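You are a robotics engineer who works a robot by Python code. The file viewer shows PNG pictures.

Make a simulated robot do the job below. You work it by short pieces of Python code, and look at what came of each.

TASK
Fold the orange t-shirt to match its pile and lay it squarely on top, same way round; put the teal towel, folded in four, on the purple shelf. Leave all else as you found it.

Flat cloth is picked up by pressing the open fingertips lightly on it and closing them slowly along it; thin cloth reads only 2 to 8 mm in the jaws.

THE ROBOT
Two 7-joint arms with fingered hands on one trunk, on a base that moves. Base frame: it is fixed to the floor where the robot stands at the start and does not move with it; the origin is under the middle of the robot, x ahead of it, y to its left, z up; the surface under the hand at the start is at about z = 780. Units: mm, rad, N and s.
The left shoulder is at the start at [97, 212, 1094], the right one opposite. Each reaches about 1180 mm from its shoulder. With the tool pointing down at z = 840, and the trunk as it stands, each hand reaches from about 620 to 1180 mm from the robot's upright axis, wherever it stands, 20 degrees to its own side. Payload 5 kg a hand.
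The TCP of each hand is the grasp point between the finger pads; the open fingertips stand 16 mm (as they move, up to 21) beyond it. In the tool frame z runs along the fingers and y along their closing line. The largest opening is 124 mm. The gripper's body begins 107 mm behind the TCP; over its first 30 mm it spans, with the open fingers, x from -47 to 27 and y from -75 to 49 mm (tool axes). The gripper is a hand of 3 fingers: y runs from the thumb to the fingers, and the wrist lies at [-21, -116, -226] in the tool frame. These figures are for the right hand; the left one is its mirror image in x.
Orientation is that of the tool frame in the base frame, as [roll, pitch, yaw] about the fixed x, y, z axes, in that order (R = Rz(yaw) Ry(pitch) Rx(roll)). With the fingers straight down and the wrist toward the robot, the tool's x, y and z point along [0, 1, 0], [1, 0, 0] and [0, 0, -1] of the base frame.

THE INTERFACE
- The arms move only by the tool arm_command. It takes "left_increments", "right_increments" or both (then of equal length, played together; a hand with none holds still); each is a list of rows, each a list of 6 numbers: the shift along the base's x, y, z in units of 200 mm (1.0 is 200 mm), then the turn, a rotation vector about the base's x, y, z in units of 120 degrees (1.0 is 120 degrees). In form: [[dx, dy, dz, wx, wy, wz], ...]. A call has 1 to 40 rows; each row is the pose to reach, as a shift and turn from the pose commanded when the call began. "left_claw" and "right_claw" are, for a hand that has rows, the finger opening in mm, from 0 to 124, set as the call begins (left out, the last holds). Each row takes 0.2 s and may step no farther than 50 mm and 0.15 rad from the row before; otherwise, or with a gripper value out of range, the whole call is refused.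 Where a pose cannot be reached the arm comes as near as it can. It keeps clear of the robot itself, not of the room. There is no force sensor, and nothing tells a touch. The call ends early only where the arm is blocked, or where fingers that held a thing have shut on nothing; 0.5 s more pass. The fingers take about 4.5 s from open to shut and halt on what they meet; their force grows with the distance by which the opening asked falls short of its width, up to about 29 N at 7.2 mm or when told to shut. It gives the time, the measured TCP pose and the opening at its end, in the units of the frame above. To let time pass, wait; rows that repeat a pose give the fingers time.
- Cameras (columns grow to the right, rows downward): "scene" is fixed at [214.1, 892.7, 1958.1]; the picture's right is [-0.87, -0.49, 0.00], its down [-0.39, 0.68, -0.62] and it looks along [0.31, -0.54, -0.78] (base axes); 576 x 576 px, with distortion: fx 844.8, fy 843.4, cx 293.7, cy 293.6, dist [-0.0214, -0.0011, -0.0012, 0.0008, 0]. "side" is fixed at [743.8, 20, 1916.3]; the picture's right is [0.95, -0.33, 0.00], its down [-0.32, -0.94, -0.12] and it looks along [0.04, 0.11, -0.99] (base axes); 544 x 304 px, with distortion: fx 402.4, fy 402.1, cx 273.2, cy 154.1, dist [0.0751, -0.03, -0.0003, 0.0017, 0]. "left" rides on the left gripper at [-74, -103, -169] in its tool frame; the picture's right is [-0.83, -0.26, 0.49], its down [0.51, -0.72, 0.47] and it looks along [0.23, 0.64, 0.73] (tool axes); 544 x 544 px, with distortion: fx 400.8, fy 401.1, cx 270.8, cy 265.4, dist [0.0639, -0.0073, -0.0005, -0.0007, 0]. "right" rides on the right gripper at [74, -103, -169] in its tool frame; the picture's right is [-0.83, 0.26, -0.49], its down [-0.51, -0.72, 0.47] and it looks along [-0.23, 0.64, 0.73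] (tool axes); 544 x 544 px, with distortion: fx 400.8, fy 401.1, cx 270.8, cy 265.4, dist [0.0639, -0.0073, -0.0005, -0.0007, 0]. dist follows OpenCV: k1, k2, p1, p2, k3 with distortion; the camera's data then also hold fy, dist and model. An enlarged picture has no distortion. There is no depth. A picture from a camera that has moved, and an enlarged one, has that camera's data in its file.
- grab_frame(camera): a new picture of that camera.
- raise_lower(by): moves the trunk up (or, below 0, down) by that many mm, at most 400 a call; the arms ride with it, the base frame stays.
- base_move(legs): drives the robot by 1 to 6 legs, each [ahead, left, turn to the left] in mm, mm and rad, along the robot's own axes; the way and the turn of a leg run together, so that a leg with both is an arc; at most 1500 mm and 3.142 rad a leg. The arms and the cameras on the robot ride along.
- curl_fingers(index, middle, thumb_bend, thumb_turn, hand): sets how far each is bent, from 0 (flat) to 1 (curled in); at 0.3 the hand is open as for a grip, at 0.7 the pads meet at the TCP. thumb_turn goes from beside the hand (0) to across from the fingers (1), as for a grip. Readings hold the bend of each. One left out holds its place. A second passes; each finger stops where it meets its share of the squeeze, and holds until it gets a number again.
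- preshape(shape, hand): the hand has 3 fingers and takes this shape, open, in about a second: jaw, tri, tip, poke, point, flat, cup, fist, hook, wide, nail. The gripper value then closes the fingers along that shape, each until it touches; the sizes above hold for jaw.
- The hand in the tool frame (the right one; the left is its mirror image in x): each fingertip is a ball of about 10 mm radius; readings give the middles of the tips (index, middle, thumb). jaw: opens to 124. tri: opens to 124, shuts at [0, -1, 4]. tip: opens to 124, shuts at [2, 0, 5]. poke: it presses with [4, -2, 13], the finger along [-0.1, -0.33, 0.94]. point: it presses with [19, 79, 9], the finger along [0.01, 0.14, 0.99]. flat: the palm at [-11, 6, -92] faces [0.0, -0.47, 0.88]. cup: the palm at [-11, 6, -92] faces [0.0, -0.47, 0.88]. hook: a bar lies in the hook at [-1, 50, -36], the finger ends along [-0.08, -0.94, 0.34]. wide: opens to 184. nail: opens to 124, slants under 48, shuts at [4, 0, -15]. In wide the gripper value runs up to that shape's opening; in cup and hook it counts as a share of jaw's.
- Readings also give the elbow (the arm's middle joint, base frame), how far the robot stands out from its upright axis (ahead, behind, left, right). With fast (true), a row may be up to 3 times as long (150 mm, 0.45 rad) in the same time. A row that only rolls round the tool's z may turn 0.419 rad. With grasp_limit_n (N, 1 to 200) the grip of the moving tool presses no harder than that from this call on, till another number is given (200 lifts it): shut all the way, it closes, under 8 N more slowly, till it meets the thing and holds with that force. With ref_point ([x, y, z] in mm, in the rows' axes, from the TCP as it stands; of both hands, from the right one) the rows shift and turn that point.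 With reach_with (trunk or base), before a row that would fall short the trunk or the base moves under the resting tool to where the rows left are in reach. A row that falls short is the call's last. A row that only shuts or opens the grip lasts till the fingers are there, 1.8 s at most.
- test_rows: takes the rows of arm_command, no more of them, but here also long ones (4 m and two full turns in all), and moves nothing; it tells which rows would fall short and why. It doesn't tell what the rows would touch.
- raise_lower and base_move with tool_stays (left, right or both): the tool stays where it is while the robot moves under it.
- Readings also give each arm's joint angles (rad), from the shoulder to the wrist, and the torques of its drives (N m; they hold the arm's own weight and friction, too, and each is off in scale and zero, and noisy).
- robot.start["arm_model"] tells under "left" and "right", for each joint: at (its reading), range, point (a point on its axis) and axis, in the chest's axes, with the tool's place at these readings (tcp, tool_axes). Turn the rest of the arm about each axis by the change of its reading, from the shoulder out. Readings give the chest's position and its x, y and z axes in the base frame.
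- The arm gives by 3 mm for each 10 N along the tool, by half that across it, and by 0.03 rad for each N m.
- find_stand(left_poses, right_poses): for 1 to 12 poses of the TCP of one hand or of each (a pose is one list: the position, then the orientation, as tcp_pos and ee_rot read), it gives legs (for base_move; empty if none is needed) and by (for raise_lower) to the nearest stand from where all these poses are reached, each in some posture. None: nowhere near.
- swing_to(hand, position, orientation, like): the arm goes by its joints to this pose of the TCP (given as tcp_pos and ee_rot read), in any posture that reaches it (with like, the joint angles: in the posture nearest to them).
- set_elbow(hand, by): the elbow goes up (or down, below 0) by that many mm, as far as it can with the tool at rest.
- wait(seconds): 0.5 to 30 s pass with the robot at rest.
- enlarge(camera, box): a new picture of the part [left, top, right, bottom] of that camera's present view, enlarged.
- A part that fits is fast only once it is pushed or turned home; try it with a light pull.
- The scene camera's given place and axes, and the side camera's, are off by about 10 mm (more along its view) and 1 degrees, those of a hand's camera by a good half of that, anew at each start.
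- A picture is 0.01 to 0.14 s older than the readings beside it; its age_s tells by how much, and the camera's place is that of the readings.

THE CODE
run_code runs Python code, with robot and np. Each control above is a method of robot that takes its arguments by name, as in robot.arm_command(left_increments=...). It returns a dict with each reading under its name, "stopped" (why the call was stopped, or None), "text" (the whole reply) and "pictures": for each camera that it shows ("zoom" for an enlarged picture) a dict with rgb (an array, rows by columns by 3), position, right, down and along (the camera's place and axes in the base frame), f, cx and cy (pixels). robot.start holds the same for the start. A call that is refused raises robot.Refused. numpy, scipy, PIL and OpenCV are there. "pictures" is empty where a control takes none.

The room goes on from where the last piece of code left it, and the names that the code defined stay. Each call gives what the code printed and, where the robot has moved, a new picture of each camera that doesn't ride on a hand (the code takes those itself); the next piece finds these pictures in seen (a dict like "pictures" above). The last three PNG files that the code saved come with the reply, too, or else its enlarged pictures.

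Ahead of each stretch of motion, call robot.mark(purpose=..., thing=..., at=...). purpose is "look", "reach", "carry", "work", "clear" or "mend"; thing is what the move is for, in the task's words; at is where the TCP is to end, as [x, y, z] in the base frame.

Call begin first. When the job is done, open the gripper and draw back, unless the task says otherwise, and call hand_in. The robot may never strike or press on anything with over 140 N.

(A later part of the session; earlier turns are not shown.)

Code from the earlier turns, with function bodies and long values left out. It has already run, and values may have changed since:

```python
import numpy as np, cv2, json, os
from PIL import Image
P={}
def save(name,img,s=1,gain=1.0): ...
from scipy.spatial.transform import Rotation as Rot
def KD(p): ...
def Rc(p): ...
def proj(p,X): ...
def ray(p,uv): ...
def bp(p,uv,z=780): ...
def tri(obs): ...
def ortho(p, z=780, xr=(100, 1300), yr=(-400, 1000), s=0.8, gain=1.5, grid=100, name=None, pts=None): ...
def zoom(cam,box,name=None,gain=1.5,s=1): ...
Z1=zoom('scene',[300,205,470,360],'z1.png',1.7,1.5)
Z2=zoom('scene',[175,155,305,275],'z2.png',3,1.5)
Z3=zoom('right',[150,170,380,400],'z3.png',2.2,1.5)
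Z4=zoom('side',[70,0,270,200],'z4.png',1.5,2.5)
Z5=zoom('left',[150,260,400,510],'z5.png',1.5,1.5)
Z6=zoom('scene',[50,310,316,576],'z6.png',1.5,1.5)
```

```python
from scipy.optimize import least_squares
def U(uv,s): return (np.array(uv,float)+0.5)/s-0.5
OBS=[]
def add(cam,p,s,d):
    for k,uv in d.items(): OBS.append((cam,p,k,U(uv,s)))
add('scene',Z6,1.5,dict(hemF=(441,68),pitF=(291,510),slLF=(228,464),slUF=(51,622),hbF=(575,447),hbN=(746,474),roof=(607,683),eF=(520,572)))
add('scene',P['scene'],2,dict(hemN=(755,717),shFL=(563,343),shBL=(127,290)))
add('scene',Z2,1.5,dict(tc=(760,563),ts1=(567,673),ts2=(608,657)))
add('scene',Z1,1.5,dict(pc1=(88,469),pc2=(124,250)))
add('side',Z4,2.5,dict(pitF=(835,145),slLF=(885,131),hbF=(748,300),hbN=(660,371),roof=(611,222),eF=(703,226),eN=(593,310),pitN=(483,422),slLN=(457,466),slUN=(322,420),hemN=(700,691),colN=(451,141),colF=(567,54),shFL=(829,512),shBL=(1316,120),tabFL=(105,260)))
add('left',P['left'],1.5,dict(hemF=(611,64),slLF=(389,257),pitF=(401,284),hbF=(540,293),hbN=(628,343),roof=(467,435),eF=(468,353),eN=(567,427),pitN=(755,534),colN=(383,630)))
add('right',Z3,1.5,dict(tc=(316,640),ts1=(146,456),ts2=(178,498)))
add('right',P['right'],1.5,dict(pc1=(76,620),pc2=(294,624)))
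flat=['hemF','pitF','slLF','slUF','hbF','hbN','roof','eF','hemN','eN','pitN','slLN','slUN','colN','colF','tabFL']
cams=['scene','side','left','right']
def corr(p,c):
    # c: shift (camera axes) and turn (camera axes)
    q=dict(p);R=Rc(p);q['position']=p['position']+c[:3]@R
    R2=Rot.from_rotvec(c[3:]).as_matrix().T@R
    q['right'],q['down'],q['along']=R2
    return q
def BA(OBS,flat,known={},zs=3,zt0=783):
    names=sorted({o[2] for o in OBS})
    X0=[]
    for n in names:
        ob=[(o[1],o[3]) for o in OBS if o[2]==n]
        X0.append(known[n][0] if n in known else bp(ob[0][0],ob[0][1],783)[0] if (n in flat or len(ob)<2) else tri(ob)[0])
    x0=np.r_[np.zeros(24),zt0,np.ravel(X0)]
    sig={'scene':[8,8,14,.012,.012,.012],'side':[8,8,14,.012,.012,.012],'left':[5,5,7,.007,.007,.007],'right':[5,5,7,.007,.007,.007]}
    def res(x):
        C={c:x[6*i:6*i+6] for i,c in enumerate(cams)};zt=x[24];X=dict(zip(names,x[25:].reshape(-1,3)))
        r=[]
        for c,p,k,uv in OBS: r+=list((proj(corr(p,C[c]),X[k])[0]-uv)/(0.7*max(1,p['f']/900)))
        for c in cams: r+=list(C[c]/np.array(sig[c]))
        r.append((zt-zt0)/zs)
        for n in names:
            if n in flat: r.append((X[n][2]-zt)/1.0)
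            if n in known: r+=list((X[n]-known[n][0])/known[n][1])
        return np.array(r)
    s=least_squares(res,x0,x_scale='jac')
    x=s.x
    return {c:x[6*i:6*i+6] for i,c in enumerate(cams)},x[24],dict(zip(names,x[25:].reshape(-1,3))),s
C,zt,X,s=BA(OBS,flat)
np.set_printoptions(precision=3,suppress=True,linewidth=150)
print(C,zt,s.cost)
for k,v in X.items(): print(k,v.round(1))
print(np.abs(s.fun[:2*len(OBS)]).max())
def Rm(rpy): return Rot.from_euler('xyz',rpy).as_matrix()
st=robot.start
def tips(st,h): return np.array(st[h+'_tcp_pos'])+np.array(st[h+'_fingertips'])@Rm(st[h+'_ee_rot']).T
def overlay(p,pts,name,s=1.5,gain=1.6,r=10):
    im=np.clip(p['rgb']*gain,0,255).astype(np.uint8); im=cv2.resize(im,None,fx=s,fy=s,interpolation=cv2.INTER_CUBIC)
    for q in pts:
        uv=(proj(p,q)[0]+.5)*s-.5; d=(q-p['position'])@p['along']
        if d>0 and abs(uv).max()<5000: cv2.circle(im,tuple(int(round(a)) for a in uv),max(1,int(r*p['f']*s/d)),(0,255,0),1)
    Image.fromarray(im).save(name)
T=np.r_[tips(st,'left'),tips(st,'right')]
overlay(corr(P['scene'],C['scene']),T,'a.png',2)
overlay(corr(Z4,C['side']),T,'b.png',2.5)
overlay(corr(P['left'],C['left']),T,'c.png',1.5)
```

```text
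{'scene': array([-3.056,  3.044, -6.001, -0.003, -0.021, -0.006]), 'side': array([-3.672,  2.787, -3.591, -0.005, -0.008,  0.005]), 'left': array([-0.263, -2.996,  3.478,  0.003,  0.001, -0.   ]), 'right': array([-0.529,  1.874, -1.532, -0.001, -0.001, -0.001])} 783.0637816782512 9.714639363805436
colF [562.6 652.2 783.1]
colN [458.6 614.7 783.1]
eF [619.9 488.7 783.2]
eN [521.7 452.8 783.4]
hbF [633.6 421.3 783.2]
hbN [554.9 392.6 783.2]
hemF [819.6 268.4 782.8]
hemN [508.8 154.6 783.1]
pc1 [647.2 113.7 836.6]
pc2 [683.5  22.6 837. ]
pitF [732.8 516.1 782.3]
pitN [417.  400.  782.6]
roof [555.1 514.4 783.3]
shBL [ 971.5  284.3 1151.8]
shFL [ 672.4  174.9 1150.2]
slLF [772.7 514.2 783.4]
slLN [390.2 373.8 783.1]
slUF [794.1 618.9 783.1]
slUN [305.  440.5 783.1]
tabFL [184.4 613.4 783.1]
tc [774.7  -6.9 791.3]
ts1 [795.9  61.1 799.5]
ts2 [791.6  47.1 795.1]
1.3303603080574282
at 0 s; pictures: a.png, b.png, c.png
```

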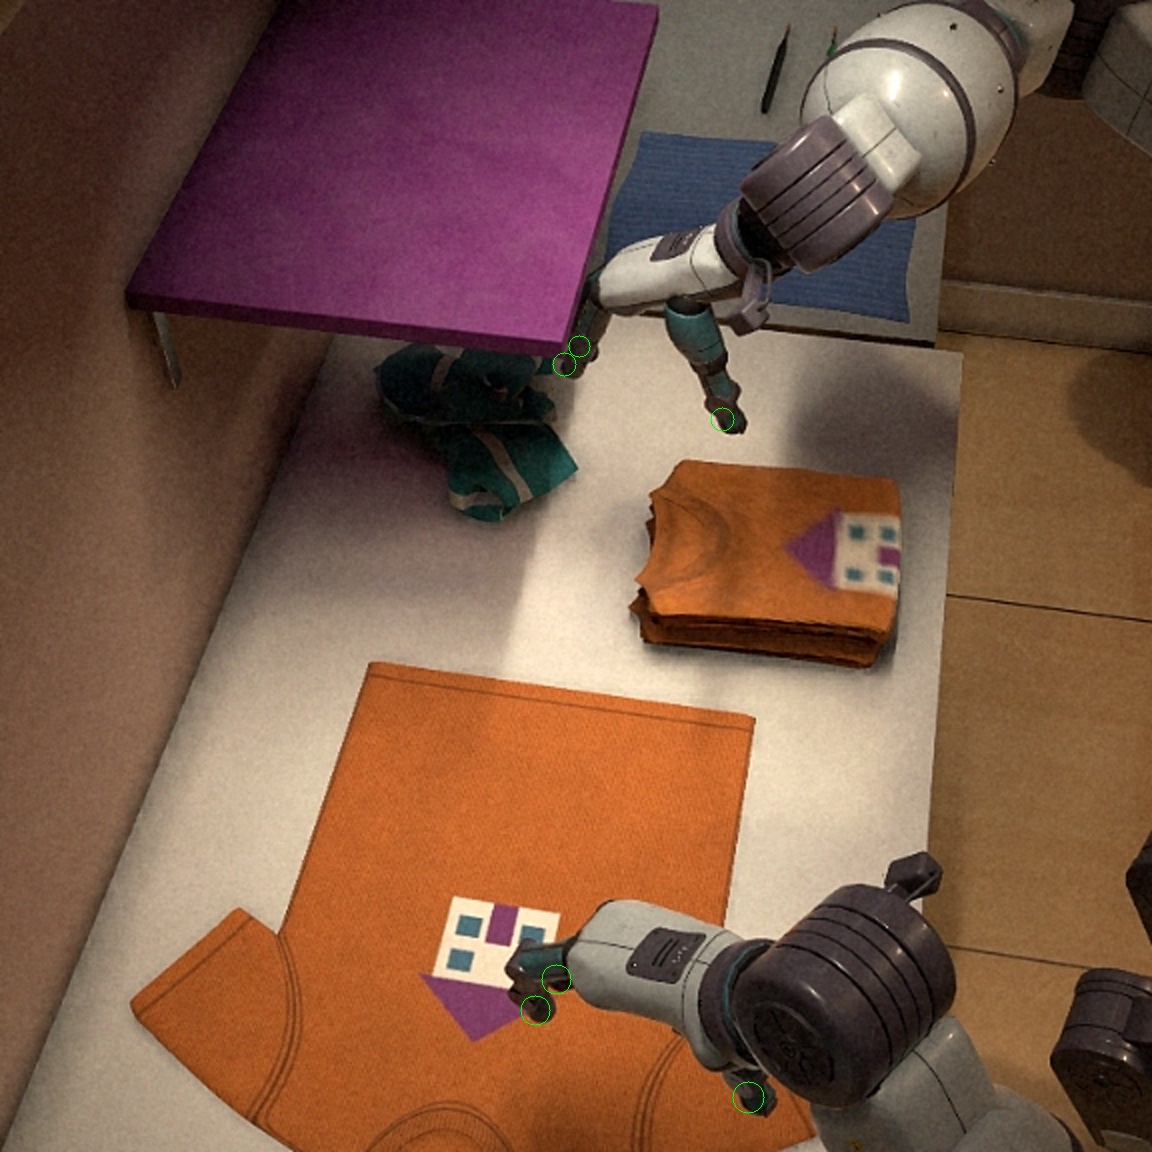

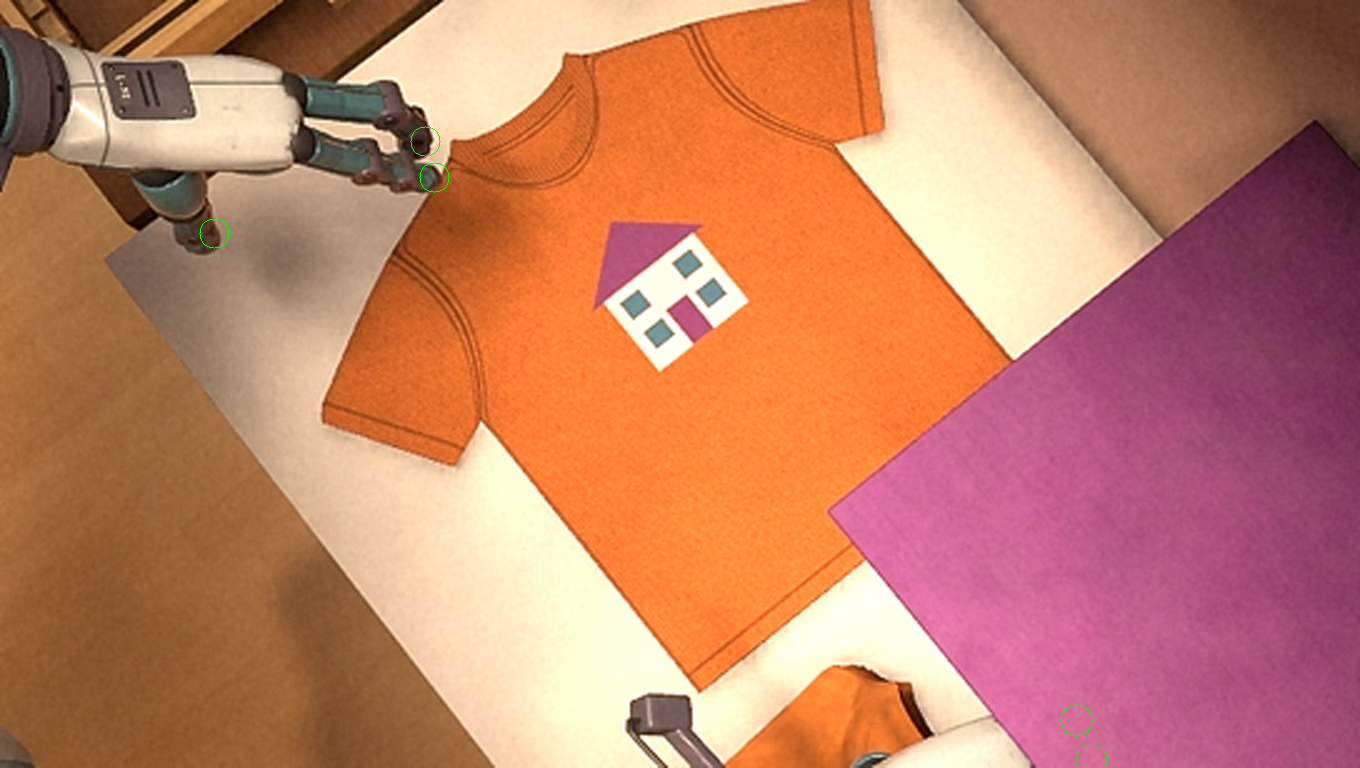

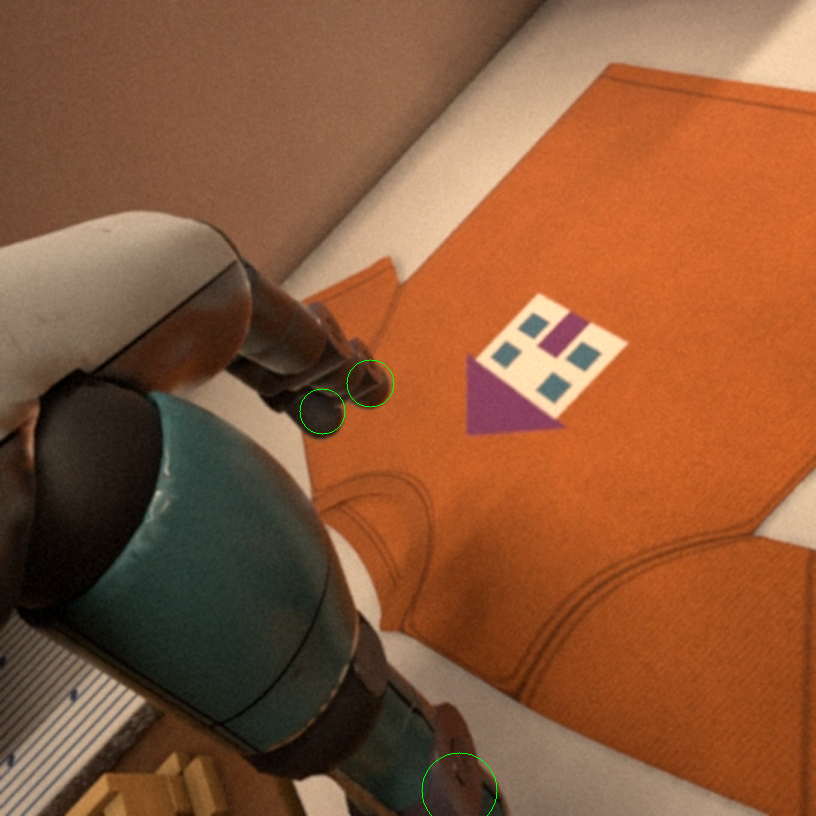

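```python
TH=np.radians(20.1)
RT=Rot.from_euler('z',TH).as_matrix()
def B(a,b=None,z=None):
    v=np.array(a,float) if b is None else np.array([a,b,z],float)
    return v@RT.T
def Tb(X): return np.array(X,float)@RT
for k,v in X.items(): print(k,Tb(v).round(1))
def orthoT(p,z=783,ar=(330,1060),br=(-560,580),s=1.0,gain=1.5,grid=50,name=None,pts=None,lines=None):
    H=int((ar[1]-ar[0])*s);W=int((br[1]-br[0])*s)
    ii,jj=np.mgrid[0:H,0:W]
    Xg=B(np.stack([ar[1]-ii/s,br[1]-jj/s,np.full(ii.shape,z)],-1).reshape(-1,3))
    uv=proj(p,Xg).reshape(H,W,2).astype(np.float32)
    im=cv2.remap(p['rgb'],uv[...,0],uv[...,1],cv2.INTER_CUBIC)
    im=np.clip(im.astype(float)*gain,0,255).astype(np.uint8)
    if grid:
        ov=im.copy()
        for x in range(int(np.ceil(ar[0]/grid)*grid),ar[1],grid):
            i=int(round((ar[1]-x)*s));cv2.line(ov,(0,i),(W,i),(255,255,255),1)
            for m in(im,ov):cv2.putText(m,str(x),(2,i-2),0,0.4,(0,255,255),1)
        for y in range(int(np.ceil(br[0]/grid)*grid),br[1],grid):
            j=int(round((br[1]-y)*s));cv2.line(ov,(j,0),(j,H),(255,255,255),1)
            for m in(im,ov):cv2.putText(m,str(y),(j+2,12),0,0.4,(0,255,255),1)
        im=cv2.addWeighted(im,0.8,ov,0.2,0)
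    f=lambda q:(int(round((br[1]-q[1])*s)),int(round((ar[1]-q[0])*s)))
    if pts is not None:
        for q in pts: cv2.circle(im,f(q),3,(0,255,0),-1)
    if lines is not None:
        for L in lines: cv2.polylines(im,[np.array([f(q) for q in L])],False,(0,255,0),1)
    if name: Image.fromarray(im).save(name)
    return im
orthoT(corr(P['scene'],C['scene']),name='a.png')
orthoT(corr(Z1,C['scene']),z=836,ar=(370,720),br=(-330,0),s=2.5,name='b.png')
orthoT(corr(P['side'],C['side']),name='c.png')
print(Tb(bp(corr(P['scene'],C['scene']),U((658,6),2),1150)),Tb(bp(corr(P['side'],C['side']),U((1229,494),2.5),1150)))
print(Tb(st['left_tcp_pos']),Tb(st['right_tcp_pos']))
```

```text
colF [752.5 419.2 783.1]
colN [641.9 419.6 783.1]
eF [750.1 245.8 783.2]
eN [645.6 246.  783.4]
hbF [739.8 177.9 783.2]
hbN [656.  178.  783.2]
hemF [861.9 -29.6 782.8]
hemN [530.9 -29.7 783.1]
pc1 [ 646.8 -115.7  836.6]
pc2 [ 649.7 -213.7  837. ]
pitF [865.6 232.8 782.3]
pitN [529.1 232.3 782.6]
roof [698.  292.3 783.3]
shBL [1010.1  -66.9 1151.8]
shFL [ 691.6  -66.9 1150.2]
slLF [902.3 217.3 783.4]
slLN [494.9 216.9 783.1]
slUF [958.4 308.4 783.1]
slUN [437.8 308.9 783.1]
tabFL [384.  512.6 783.1]
tc [ 725.1 -272.7  791.3]
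ts1 [ 768.4 -216.1  799.5]
ts2 [ 759.6 -227.8  795.1]
[[ 691.1   -482.903 1150.   ]] [[1011.038 -485.373 1150.   ]]
[565.328 342.479 958.1  ] [ 655.504 -206.657  979.6  ]
at 0 s; pictures: a.png, b.png, c.png
```

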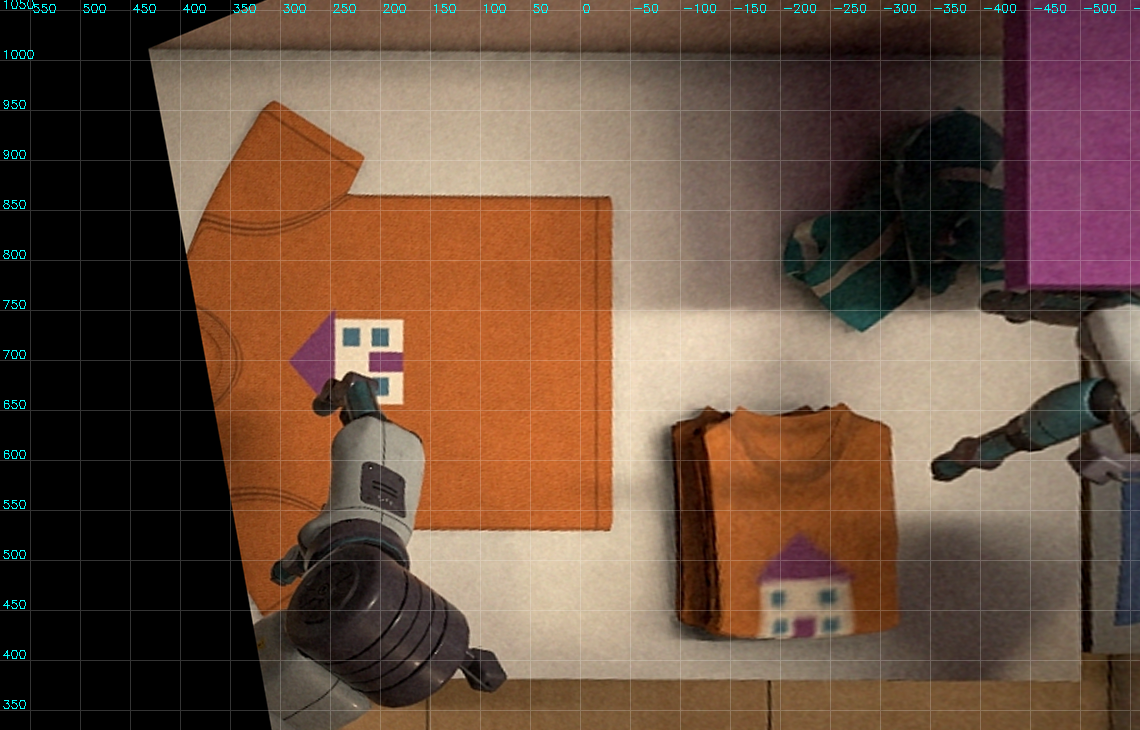

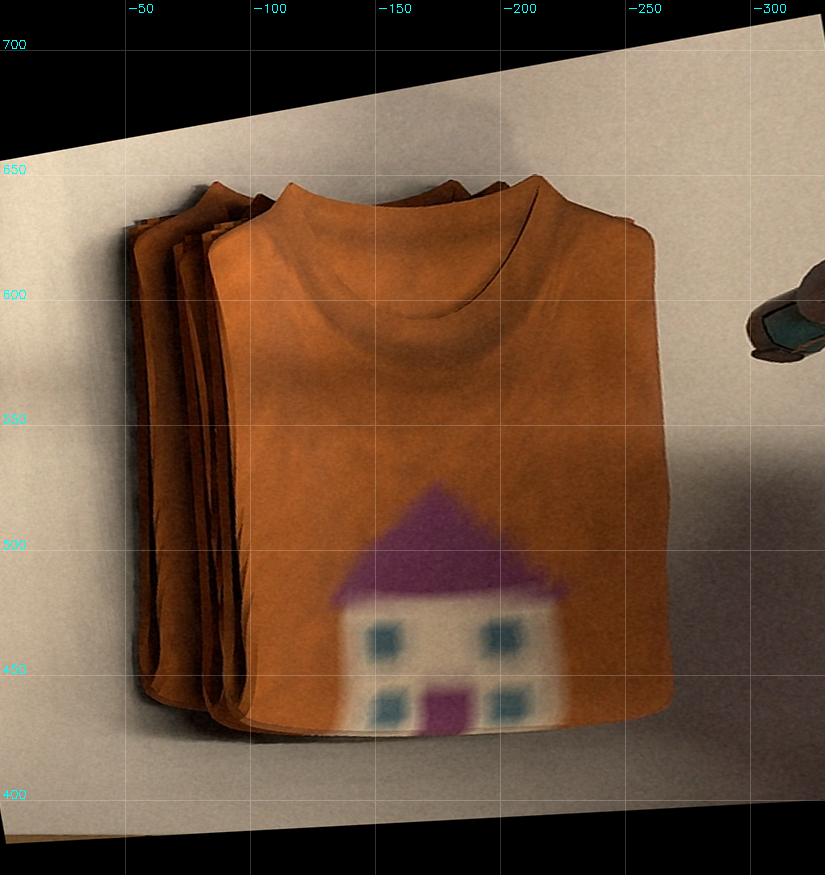

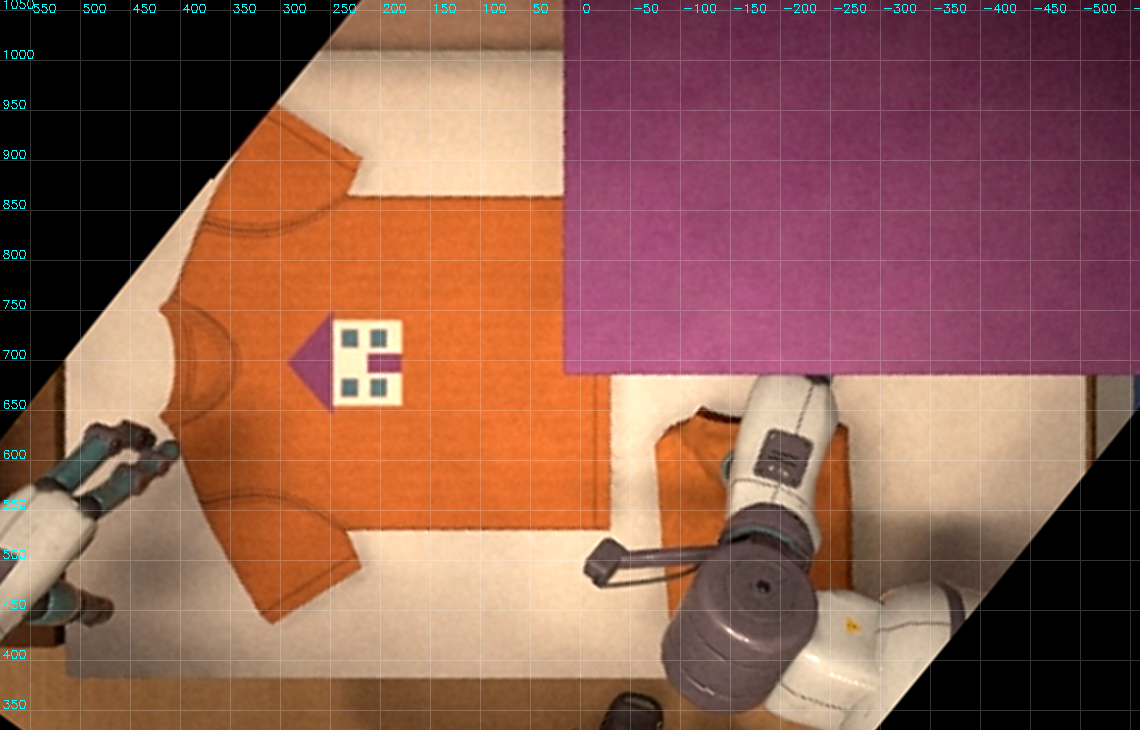

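```python
AM=robot.start['arm_model']
def fk(h,q):
    m=AM[h];R=np.eye(3);t=np.zeros(3);pts=[];ax=[]
    for i in range(7):
        p=np.array(m['point'][i]);a=np.array(m['axis'][i]);a=a/np.linalg.norm(a)
        pts.append(R@p+t);ax.append(R@a)
        Ri=Rot.from_rotvec(a*(q[i]-m['at'][i])).as_matrix()
        t=R@(p-Ri@p)+t;R=R@Ri
    return R@np.array(m['tcp'])+t,R@np.array(m['tool_axes']).T,np.array(pts),np.array(ax)
def ik(h,pos,Rt,q0,chest,it=60,qn=None):
    cp,cR=chest
    p=cR.T@(pos-cp);Rg=cR.T@Rt;q=np.array(q0,float);lo,hi=np.array(AM[h]['range']).T
    for k in range(it):
        x,R,pts,ax=fk(h,q)
        e=np.r_[(p-x)/300,Rot.from_matrix(Rg@R.T).as_rotvec()]
        J=np.r_[np.cross(ax,x-pts).T/300,ax.T]
        Ji=J.T@np.linalg.inv(J@J.T+1e-3*np.eye(6))
        mid=(lo+hi)/2;u=(q-mid)/((hi-lo)/2)
        g=-0.15*u**5
        dq=Ji@e+(np.eye(7)-Ji@J)@g*(1 if k<it-8 else 0)
        dq*=min(1,0.3/max(1e-9,np.abs(dq).max()))
        q=np.clip(q+dq,lo,hi)
    x,R,pts,ax=fk(h,q)
    return q,np.linalg.norm(p-x),np.linalg.norm(Rot.from_matrix(Rg@R.T).as_rotvec()),pts@cR.T+cp
def RTool(yaw=0,tilt=0,side=0):
    # table frame. yaw: direction of tool y from +a (deg, ccw); tilt>0: fingers point toward tool +y (forward); side>0: fingers point to tool +x (left)
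    R0=np.array([[0,1,0],[1,0,0],[0,0,-1.]]).T
    return Rot.from_euler('z',yaw,degrees=True).as_matrix()@Rot.from_euler('x',side,degrees=True).as_matrix()@Rot.from_euler('y',-tilt,degrees=True).as_matrix()@R0
cR0=np.array(st['chest axes']).T;cp0=np.array(st['chest position'])
def chestT(a0,b0,hd=0,dz=0):
    Rz=Rot.from_euler('z',hd,degrees=True).as_matrix()
    return Rz@(cp0+[0,0,dz])+[a0,b0,0],Rz@cR0
def chk(h,seq,ch,q=None):
    q=np.array(AM['left']['at']) if q is None else q
    for p,o in seq:
        q,e,er,pts=ik(h,np.array(p,float),RTool(*o),q,ch)
        lo,hi=np.array(AM[h]['range']).T
        print(h[0],p,o,'err',round(e,1),round(er,2),'margin',round(np.minimum(q-lo,hi-q).min(),2),'elbow',pts[3].round(0),'q',q.round(2))
for a0,b0,hd,dz in [(-100,150,0,0),(-60,150,0,150)]:
    print(a0,b0,hd,dz);ch=chestT(a0,b0,hd,dz)
    chk('left',[((565,370,900),(30,)),((565,370,800),(90,)),((600,330,1250),(45,40)),((850,350,1230),(0,45)),((490,350,810),(0,30)),((560,480,800),(-90,)),((560,140,810),(-90,)),((560,-40,800),(-90,)),((890,54,800),(-90,)),((440,-100,850),(0,))],ch)
    chk('right',[((830,370,900),(30,)),((830,370,800),(90,)),((800,150,1250),(45,40)),((850,90,1230),(0,45)),((490,90,810),(0,30)),((890,380,800),(90,)),((890,54,800),(90,)),((560,-40,800),(90,)),((440,-250,850),(0,))],ch)
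def pose(p,o): return list(B(p))+list(Rot.from_matrix(RT@RTool(*o)).as_euler('xyz'))
r=robot.find_stand(left_poses=[pose((565,370,800),(90,)),pose((850,350,1230),(0,45)),pose((490,350,810),(0,30)),pose((560,480,800),(-90,)),pose((560,140,800),(-90,))],right_poses=[pose((830,370,800),(90,)),pose((850,90,1230),(0,45)),pose((490,90,810),(0,30)),pose((890,380,800),(90,))])
print(r['text'])
```

```text
-100 150 0 0
l (565, 370, 900) (30,) err 0.0 0.0 margin 0.25 elbow [ 276.  709. 1273.] q [-0.31  2.27  0.91  2.26  1.15 -1.38  1.92]
l (565, 370, 800) (90,) err 0.0 0.0 margin 0.03 elbow [ 383.  610. 1235.] q [-0.54  2.54  0.91  1.99  1.53 -1.68  2.85]
l (600, 330, 1250) (45, 40) err 16.5 0.04 margin 0.0 elbow [ 248.  596. 1430.] q [ 0.02  2.57  1.08  2.09  1.12 -1.93  1.95]
l (850, 350, 1230) (0, 45) err 0.0 0.0 margin 0.23 elbow [ 296.  684. 1286.] q [-0.34  2.33  1.2   1.74  0.61 -0.87  1.43]
l (490, 350, 810) (0, 30) err 54.9 0.09 margin 0.0 elbow [ 249.  766. 1152.] q [-0.61  2.09  0.67  2.51 -0.09 -1.41  1.99]
l (560, 480, 800) (-90,) err 0.0 0.0 margin 0.36 elbow [ 238.  740. 1265.] q [-0.21  2.2   0.38  1.79 -0.41  0.82  1.53]
l (560, 140, 810) (-90,) err 1.1 0.0 margin 0.0 elbow [ 388.  599. 1241.] q [-0.53  2.57  0.9   1.89 -0.83  0.53  2.34]
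l (560, -40, 800) (-90,) err 137.5 0.21 margin 0.0 elbow [ 417.  593. 1118.] q [-0.87  2.57  1.33  1.77 -1.38  0.72  2.87]
l (890, 54, 800) (-90,) err 346.6 0.39 margin 0.0 elbow [ 418.  593. 1083.] q [-0.96  2.57  1.4   0.84 -0.89  1.08  2.04]
l (440, -100, 850) (0,) err 537.4 1.28 margin 0.0 elbow [ 410.  597. 1029.] q [-1.15  2.57  2.17  2.2  -2.86  2.01  3.  ]
r (830, 370, 900) (30,) err 334.0 0.39 margin 0.0 elbow [ 416. -292. 1132.] q [-0.85  2.57  1.48  1.36  1.24 -1.02  0.78]
r (830, 370, 800) (90,) err 381.4 0.44 margin 0.0 elbow [ 417. -292. 1073.] q [-0.99  2.57  1.49  1.06  2.03 -0.98 -0.81]
r (800, 150, 1250) (45, 40) err 0.0 0.0 margin 0.12 elbow [ 343. -341. 1275.] q [-0.45  2.45  1.38  1.57  1.73 -0.37  0.22]
r (850, 90, 1230) (0, 45) err 0.0 0.0 margin 0.02 elbow [ 366. -301. 1286.] q [-0.45  2.55  1.35  1.7   0.58 -1.07  1.48]
r (490, 90, 810) (0, 30) err 15.5 0.03 margin 0.0 elbow [ 397. -327. 1107.] q [-0.87  2.49  1.    2.51  0.11 -1.76  2.03]
r (890, 380, 800) (90,) err 455.9 0.52 margin 0.0 elbow [ 417. -293. 1091.] q [-0.93  2.57  1.35  0.91 -0.91  0.96  2.2 ]
r (890, 54, 800) (90,) err 219.1 0.25 margin 0.0 elbow [ 417. -293. 1086.] q [-0.95  2.57  1.33  0.7  -0.75  1.23  1.77]
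r (560, -40, 800) (90,) err 0.0 0.0 margin 0.33 elbow [ 287. -423. 1221.] q [-0.45  2.24  0.76  1.9  -0.72  0.71  1.96]
r (440, -250, 850) (0,) err 0.0 0.0 margin 0.08 elbow [  49. -447. 1375.] q [ 0.56  2.23 -0.37  2.43  0.79 -0.47  1.49]
-60 150 0 150
l (565, 370, 900) (30,) err 0.0 0.0 margin 0.19 elbow [ 356.  708. 1337.] q [-0.59  2.28  0.84  2.32  0.82 -1.38  2.14]
l (565, 370, 800) (90,) err 0.0 0.0 margin 0.01 elbow [ 445.  613. 1266.] q [-0.84  2.53  0.93  1.99  1.3  -1.65  3.  ]
l (600, 330, 1250) (45, 40) err 16.3 0.06 margin 0.0 elbow [ 343.  597. 1530.] q [-0.15  2.57  1.02  2.32  1.06 -2.01  2.28]
l (850, 350, 1230) (0, 45) err 0.0 0.0 margin 0.3 elbow [ 334.  710. 1386.] q [-0.45  2.26  1.08  1.95  0.29 -0.96  1.72]
l (490, 350, 810) (0, 30) err 0.0 0.0 margin 0.06 elbow [ 348.  725. 1205.] q [-0.98  2.24  0.58  2.45 -0.43 -1.57  2.18]
l (560, 480, 800) (-90,) err 0.0 0.0 margin 0.45 elbow [ 293.  761. 1319.] q [-0.54  2.12  0.51  1.79 -0.56  0.65  1.48]
l (560, 140, 810) (-90,) err 32.3 0.07 margin 0.0 elbow [ 446.  601. 1319.] q [-0.7   2.57  0.77  1.91 -0.99  0.28  2.36]
l (560, -40, 800) (-90,) err 243.6 0.5 margin 0.0 elbow [ 440.  604. 1342.] q [-0.64  2.57  0.65  1.87 -0.25 -0.02  1.94]
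l (890, 54, 800) (-90,) err 335.3 0.37 margin 0.0 elbow [ 451.  593. 1171.] q [-1.1   2.57  1.34  0.9  -0.91  0.91  1.99]
l (440, -100, 850) (0,) err 583.2 1.41 margin 0.0 elbow [ 450.  595. 1174.] q [-1.15  2.57  2.02  2.25 -2.86  2.01  3.  ]
r (830, 370, 900) (30,) err 322.1 0.37 margin 0.0 elbow [ 456. -292. 1203.] q [-1.03  2.57  1.45  1.44  1.   -0.97  0.92]
r (830, 370, 800) (90,) err 378.2 0.43 margin 0.0 elbow [ 449. -292. 1157.] q [-1.14  2.57  1.44  1.1   1.94 -0.83 -0.82]
r (800, 150, 1250) (45, 40) err 0.0 0.0 margin 0.21 elbow [ 373. -375. 1382.] q [-0.52  2.36  1.24  1.82  0.9  -0.23  0.98]
r (850, 90, 1230) (0, 45) err 0.0 0.0 margin 0.08 elbow [ 416. -325. 1375.] q [-0.59  2.49  1.26  1.91  0.32 -1.18  1.7 ]
r (490, 90, 810) (0, 30) err 2.6 0.0 margin 0.0 elbow [ 439. -300. 1136.] q [-1.15  2.57  0.84  2.4  -0.22 -1.82  2.12]
r (890, 380, 800) (90,) err 451.0 0.5 margin 0.0 elbow [ 452. -293. 1175.] q [-1.09  2.57  1.33  0.96 -1.01  0.82  2.19]
r (890, 54, 800) (90,) err 197.3 0.22 margin 0.0 elbow [ 452. -294. 1176.] q [-1.08  2.57  1.26  0.77 -0.71  1.05  1.68]
r (560, -40, 800) (90,) err 0.0 0.0 margin 0.28 elbow [ 361. -408. 1315.] q [-0.64  2.29  0.65  1.9  -0.71  0.46  1.8 ]
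r (440, -250, 850) (0,) err 0.0 0.0 margin 0.09 elbow [ 114. -515. 1380.] q [ 0.32  1.93 -0.41  2.42  0.28 -0.66  1.67]
legs: [[75.0, 225.0, 0.0], [0.0, 0.0, 0.524]]
by: 200.0
at 0 s; pictures: scene, side
```

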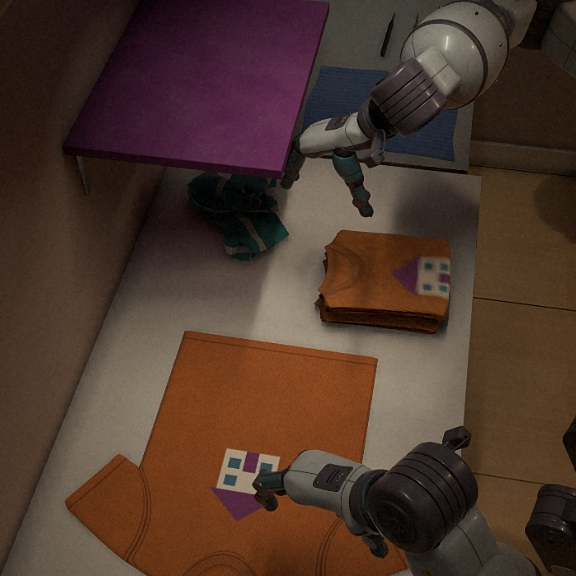

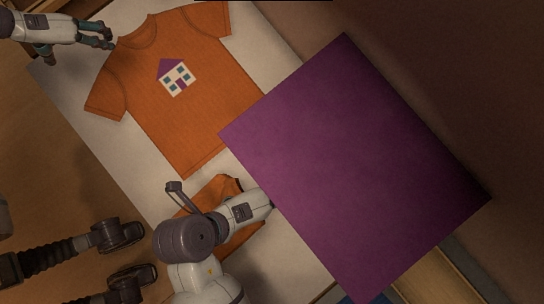

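```python
def rotv(a,t):
    K=np.array([[0,-a[2],a[1]],[a[2],0,-a[0]],[-a[1],a[0],0]]);return np.eye(3)+np.sin(t)*K+(1-np.cos(t))*K@K
_M={h:(np.array(AM[h]['point']),np.array([np.array(a)/np.linalg.norm(a) for a in AM[h]['axis']]),np.array(AM[h]['at']),np.array(AM[h]['tcp']),np.array(AM[h]['tool_axes']).T) for h in AM}
def fk(h,q):
    Pn,A,at,tcp,ta=_M[h];R=np.eye(3);t=np.zeros(3);pts=np.zeros((7,3));ax=np.zeros((7,3))
    for i in range(7):
        p=Pn[i];pts[i]=R@p+t;ax[i]=R@A[i];Ri=rotv(A[i],q[i]-at[i]);t=R@(p-Ri@p)+t;R=R@Ri
    return R@tcp+t,R@ta,pts,ax
QN=np.array([1.6,0.6,-0.9,1.8,0.6,-1.0,1.2])
rng=np.random.default_rng(0)
def sols(h,p,Rt,ch,n=8):
    lo,hi=np.array(AM[h]['range']).T;out=[]
    for k in range(n):
        q0=QN+(rng.normal(size=7)*0.6 if k else 0)
        q,e,er,pts=ik(h,np.array(p,float),Rt,np.clip(q0,lo,hi),ch,it=40)
        if e<2 and er<0.02: out.append((np.minimum(q-lo,hi-q).min(),q,pts))
    return sorted(out,key=lambda t:-t[0])
def chk2(h,seq,ch):
    for p,o in seq:
        S=sols(h,p,RTool(*o),ch,5)
        if not S: print(h[0],p,o,'none');continue
        m,q,pts=S[0];print(h[0],p,o,len(S),'margin',round(m,2),'elbow',pts[3].round(0),'q',q.round(2))
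LS=[((565,372,800),(0,)),((565,372,800),(45,)),((565,372,800),(90,)),((650,330,1250),(0,40)),((850,350,1230),(0,45)),((500,350,810),(0,20)),((500,350,810),(-45,20)),((570,470,800),(-90,)),((570,130,810),(-90,)),((910,50,800),(-90,)),((910,200,800),(-90,)),((480,290,800),(0,)),((480,290,800),(-90,))]
RS=[((830,372,800),(90,)),((830,372,800),(45,)),((800,150,1250),(45,40)),((850,90,1230),(0,45)),((500,90,810),(0,20)),((500,90,810),(45,20)),((910,380,800),(90,)),((570,-45,800),(90,)),((570,300,800),(90,))]
for a0,b0,hd,dz in [(0,200,0,0),(20,200,0,180)]:
    print(a0,b0,hd,dz);ch=chestT(a0,b0,hd,dz)
    chk2('left',LS,ch);chk2('right',RS,ch)
```

```text
0 200 0 0
l (565, 372, 800) (0,) 5 margin 0.01 elbow [ 334.  821. 1014.] q [ 1.84  1.1  -1.4   2.5   0.73 -1.5   1.4 ]
l (565, 372, 800) (45,) 5 margin 0.09 elbow [ 446.  741. 1100.] q [ 2.24  0.83 -1.81  2.42  0.98 -1.88  2.35]
l (565, 372, 800) (90,) none
l (650, 330, 1250) (0, 40) 5 margin 0.14 elbow [ 406.  766. 1192.] q [ 2.45  0.9  -1.11  2.37  0.82 -1.68  1.27]
l (850, 350, 1230) (0, 45) 5 margin 0.51 elbow [ 458.  728. 1092.] q [ 2.13  0.78 -1.    2.01  0.47 -1.37  1.03]
l (500, 350, 810) (0, 20) none
l (500, 350, 810) (-45, 20) none
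l (570, 470, 800) (-90,) 4 margin 0.43 elbow [ 244.  860. 1008.] q [ 1.55  1.27 -0.98  2.08  1.89 -1.2  -0.9 ]
l (570, 130, 810) (-90,) 2 margin 0.42 elbow [479. 667. 957.] q [ 1.83  0.63 -1.28  2.09  1.46 -1.13 -0.19]
l (910, 50, 800) (-90,) 5 margin 0.5 elbow [ 571.  423. 1017.] q [ 2.02  0.1  -1.33  0.82  1.8  -1.21 -0.96]
l (910, 200, 800) (-90,) 5 margin 0.75 elbow [ 552.  544. 1018.] q [ 2.01  0.35 -1.35  1.    1.88 -1.24 -1.03]
l (480, 290, 800) (0,) none
l (480, 290, 800) (-90,) 4 margin 0.13 elbow [ 373.  784. 1218.] q [-0.44  2.2   0.8   2.38  1.82 -0.51 -0.45]
r (830, 372, 800) (90,) 5 margin 0.61 elbow [562. -79. 998.] q [ 1.98  0.21 -1.34  1.19  1.71 -1.14 -0.71]
r (830, 372, 800) (45,) 5 margin 0.67 elbow [ 548. -107.  962.] q [ 1.89  0.27 -1.28  1.48  1.02 -1.14  0.38]
r (800, 150, 1250) (45, 40) 5 margin 0.65 elbow [ 432. -353. 1136.] q [ 2.27  0.86 -1.11  1.86  1.38 -0.76  0.36]
r (850, 90, 1230) (0, 45) 5 margin 0.52 elbow [ 472. -309. 1121.] q [ 2.23  0.74 -1.12  2.    0.46 -1.39  1.11]
r (500, 90, 810) (0, 20) none
r (500, 90, 810) (45, 20) none
r (910, 380, 800) (90,) 4 margin 0.42 elbow [ 567.   14. 1000.] q [ 1.97  0.02 -1.18  0.76  1.65 -1.27 -0.95]
r (570, -45, 800) (90,) 4 margin 0.41 elbow [ 265. -459. 1054.] q [ 1.93  1.28 -1.43  2.1   1.94 -1.06 -0.89]
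r (570, 300, 800) (90,) 4 margin 0.45 elbow [ 495. -243.  957.] q [ 1.84  0.57 -1.33  2.06  1.43 -1.11 -0.16]
20 200 0 180
l (565, 372, 800) (0,) 5 margin 0.15 elbow [ 332.  811. 1116.] q [ 1.56  1.06 -1.58  2.37  0.29 -1.32  1.5 ]
l (565, 372, 800) (45,) 4 margin 0.21 elbow [ 91. 358. 798.] q [ 0.5  -0.1  -0.22  2.3  -0.65 -1.73  0.71]
l (565, 372, 800) (90,) 2 margin 0.33 elbow [ 544.  630. 1263.] q [ 2.22  0.53 -2.21  2.11 -1.85  1.67  0.08]
l (650, 330, 1250) (0, 40) none
l (850, 350, 1230) (0, 45) 5 margin 0.34 elbow [ 434.  765. 1202.] q [ 1.93  0.9  -1.18  2.17  0.19 -1.29  1.27]
l (500, 350, 810) (0, 20) 5 margin 0.0 elbow [180. 794. 991.] q [ 0.79  0.99 -1.1   2.51 -0.42 -1.38  1.38]
l (500, 350, 810) (-45, 20) 5 margin 0.12 elbow [ 190.  865. 1135.] q [ 1.02  1.31 -1.2   2.39  0.01 -0.43  0.95]
l (570, 470, 800) (-90,) 5 margin 0.53 elbow [ 271.  855. 1173.] q [ 1.58  1.25 -1.42  1.99  1.81 -0.87 -1.09]
l (570, 130, 810) (-90,) 5 margin 0.51 elbow [ 514.  661. 1171.] q [ 1.96  0.62 -1.85  2.01  1.32 -0.65 -0.17]
l (910, 50, 800) (-90,) 5 margin 0.45 elbow [ 563.  401. 1097.] q [ 1.79  0.05 -1.27  0.72  1.68 -1.1  -1.1 ]
l (910, 200, 800) (-90,) 5 margin 0.72 elbow [ 569.  530. 1165.] q [ 1.97  0.32 -1.74  0.92 -0.95  0.95  1.88]
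l (480, 290, 800) (0,) 4 margin 0.02 elbow [314. 751. 998.] q [ 1.22  0.86 -1.38  2.49  0.1  -1.63  1.45]
l (480, 290, 800) (-90,) 4 margin 0.25 elbow [ 324.  806. 1095.] q [ 1.46  1.04 -1.38  2.26  1.27 -0.86 -0.46]
r (830, 372, 800) (90,) 5 margin 0.59 elbow [ 555.  -68. 1087.] q [ 1.78  0.19 -1.4   1.11  1.63 -0.98 -0.83]
r (830, 372, 800) (45,) 5 margin 0.67 elbow [ 537. -104. 1061.] q [ 1.71  0.27 -1.4   1.4   0.87 -0.92  0.41]
r (800, 150, 1250) (45, 40) 5 margin 0.46 elbow [ 398. -395. 1342.] q [ 2.45  1.   -1.71  2.05  0.89 -0.35  0.87]
r (850, 90, 1230) (0, 45) 5 margin 0.36 elbow [ 462. -343. 1233.] q [ 2.05  0.83 -1.32  2.16  0.18 -1.34  1.36]
r (500, 90, 810) (0, 20) 4 margin 0.02 elbow [ 243. -369.  980.] q [ 1.    0.91 -1.34  2.5  -0.43 -1.51  1.44]
r (500, 90, 810) (45, 20) 5 margin 0.1 elbow [ 211. -448. 1097.] q [ 1.05  1.21 -1.22  2.41  0.02 -0.54  0.91]
r (910, 380, 800) (90,) 5 margin 0.39 elbow [ 568.   27. 1114.] q [ 1.84 -0.01 -1.39  0.65  1.79 -1.05 -1.12]
r (570, -45, 800) (90,) 5 margin 0.51 elbow [ 268. -444. 1132.] q [ 1.37  1.19 -1.17  2.01  1.7  -0.94 -1.01]
r (570, 300, 800) (90,) 5 margin 0.55 elbow [ 511. -240. 1123.] q [ 1.84  0.57 -1.72  1.97  1.26 -0.74 -0.16]
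at 0 s; pictures: none, as the robot has not moved
```

```python
from scipy.spatial.transform import Slerp
S={'st':robot.start}
CMD={}
def sync(r,hands=('left','right')):
    for h in hands: CMD[h]=(Tb(r[h+'_tcp_pos']),RT.T@Rm(r[h+'_ee_rot']))
sync(robot.start)
def ori(R):
    # back to (yaw,tilt,side)
    R0=np.array([[0,1,0],[1,0,0],[0,0,-1.]]).T
    e=Rot.from_matrix(R@R0.T).as_euler('ZXY',degrees=True);return np.array([e[0],-e[2],e[1]])
def show(r):
    S['st']=r
    if r.get('stopped'): print('STOPPED',r['stopped'])
    for h in('left','right'):
        print(h[0],'tcp',Tb(r[h+'_tcp_pos']).round(1),'ori',ori(RT.T@Rm(r[h+'_ee_rot'])).round(1),'w',r[h+'_gripper_width'],'elb',Tb(r[h+'_elbow']).round(0),'q',np.round(r[h+'_joint angles'],2),'tq',np.round(r[h+'_joint torques'],1))
def toR(o): return o if isinstance(o,np.ndarray) and o.shape==(3,3) else RTool(*o)
def mkrows(h,poses):
    p0,R0=CMD[h]
    return [list(B(np.array(p,float)-p0)/200)+list(RT@Rot.from_matrix(R@R0.T).as_rotvec()/np.radians(120)) for p,R in poses]
from scipy.interpolate import PchipInterpolator
def path(W,step=40,rstep=0.12,ease=True,smooth=True,n=None):
    # W: {hand:[(pos,ori),...]} equal counts; common time; returns {hand:[(pos,R)]}
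    hs=list(W);K=len(W[hs[0]])
    Pp={h:np.array([CMD[h][0]]+[np.array(w[0],float) for w in W[h]]) for h in hs}
    Rr={h:Rot.from_matrix([CMD[h][1]]+[toR(w[1]) for w in W[h]]) for h in hs}
    steps=np.broadcast_to(step,(K,))
    d=np.array([max(max(np.linalg.norm(Pp[h][k+1]-Pp[h][k])/steps[k],(Rr[h][k+1]*Rr[h][k].inv()).magnitude()/rstep,1e-3) for h in hs) for k in range(K)])
    t=np.r_[0,np.cumsum(d)]
    N=int(np.ceil(t[-1]*(1.12 if ease else 1)))+(1 if ease else 0) if n is None else n
    while True:
        u=np.arange(1,N+1)/N
        if ease and N>3:
            v=np.minimum(1,np.minimum((np.arange(N)+1)/2.5,(N-np.arange(N))/2.5));u=np.cumsum(v)/v.sum()
        tt=np.clip(u*t[-1],0,t[-1]);out={};ok=True
        for h in hs:
            pp=PchipInterpolator(t,Pp[h])(tt) if smooth and K>1 else np.stack([np.interp(tt,t,Pp[h][:,i]) for i in range(3)],1)
            rr=Slerp(t,Rr[h])(tt);out[h]=list(zip(pp,rr.as_matrix()))
            if np.linalg.norm(np.diff(np.r_[[Pp[h][0]],pp],axis=0),axis=1).max()>49: ok=False
            ra=Rot.concatenate([Rr[h][0],rr])
            if (ra[1:]*ra[:-1].inv()).magnitude().max()>0.147: ok=False
        if ok: return out
        N+=1
def test(PS):
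    r=robot.test_rows(**{h+'_increments':mkrows(h,PS[h]) for h in PS});print(r['text']);return r
def play(PS,claw={},quiet=False,**kw):
    a={h+'_increments':mkrows(h,PS[h]) for h in PS}
    a.update({h+'_claw':w for h,w in claw.items()});a.update(kw)
    r=robot.arm_command(**a)
    for h in PS: CMD[h]=(np.array(PS[h][-1][0],float),PS[h][-1][1])
    if r['stopped']: sync(r,list(PS)); print(r['text'][:600])
    S['st']=r
    if not quiet or r['stopped']: show(r)
    return r
def go(W,claw={},step=40,rstep=0.12,n=None,smooth=True,ease=True,**kw):
    return play(path(W,step,rstep,ease,smooth,n),claw,**kw)
def mark(pu,thing,at): robot.mark(purpose=pu,thing=thing,at=[float(v) for v in B(at)])
mark('reach','orange t-shirt',(565,372,880))
r=robot.raise_lower(by=240,tool_stays='both');show(r);sync(r);print(r['text'])
```

```text
l tcp [565.  342.5 956.8] ori [-20.2  -0.4   0.1] w 123.8 elb [  79.  537. 1012.] q [-0.22  0.68  0.68  2.29  0.91 -1.38  0.05] tq [ 5.9 23.6 15.7  9.9 -0.3  1.   0.7]
r tcp [ 655.4 -206.7  978.6] ori [-20.3   0.4   0.1] w 123.8 elb [ 294. -550. 1274.] q [ 1.7   0.51 -1.7   1.9   0.73 -1.36  1.54] tq [55.8 -1.8 17.9  0.7 -1.2  0.6  0.2]
time_s: 4.3
left_tcp_pos: [412.9, 515.8, 956.8]
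left_ee_rot: [-3.135, -0.001, 1.569]
left_gripper_width: 123.8
left_shape: jaw
left_bend: [0.3, 0.3, 0.3, 0.97]
left_fingertips: [[-9.2, 70.4, 4.3], [15.7, 71.5, 4.7], [-0.1, -72.7, 1.5]]
left_joint angles: [-0.225, 0.682, 0.675, 2.29, 0.911, -1.379, 0.047]
left_joint torques: [5.93, 23.57, 15.66, 9.9, -0.31, 1.04, 0.73]
left_elbow: [-109.8, 531.2, 1011.9]
right_tcp_pos: [686.5, 31.1, 978.6]
right_ee_rot: [3.135, -0.002, 1.567]
right_gripper_width: 123.8
right_shape: jaw
right_bend: [0.3, 0.3, 0.3, 0.97]
right_fingertips: [[9.2, 71.3, 4.2], [-16.1, 72.0, 5.7], [0.4, -72.4, 2.4]]
right_joint angles: [1.7, 0.511, -1.698, 1.902, 0.728, -1.361, 1.538]
right_joint torques: [55.85, -1.76, 17.91, 0.67, -1.18, 0.59, 0.25]
right_elbow: [465.1, -415.0, 1274.1]
trunk travel left (down, up): [-523.0, 41.0]
robot x, y, heading: [-1.4, -0.7, 0.006]
stands out: [780.0, 260.0, 630.0, 490.0]
chest position: [16.8, -0.0, 1345.2]
chest axes: [[0.9633, 0.0, -0.2685], [0.0001, 1.0, 0.0], [0.2685, -0.0001, 0.9633]]
at 4 s; pictures: scene, side
```

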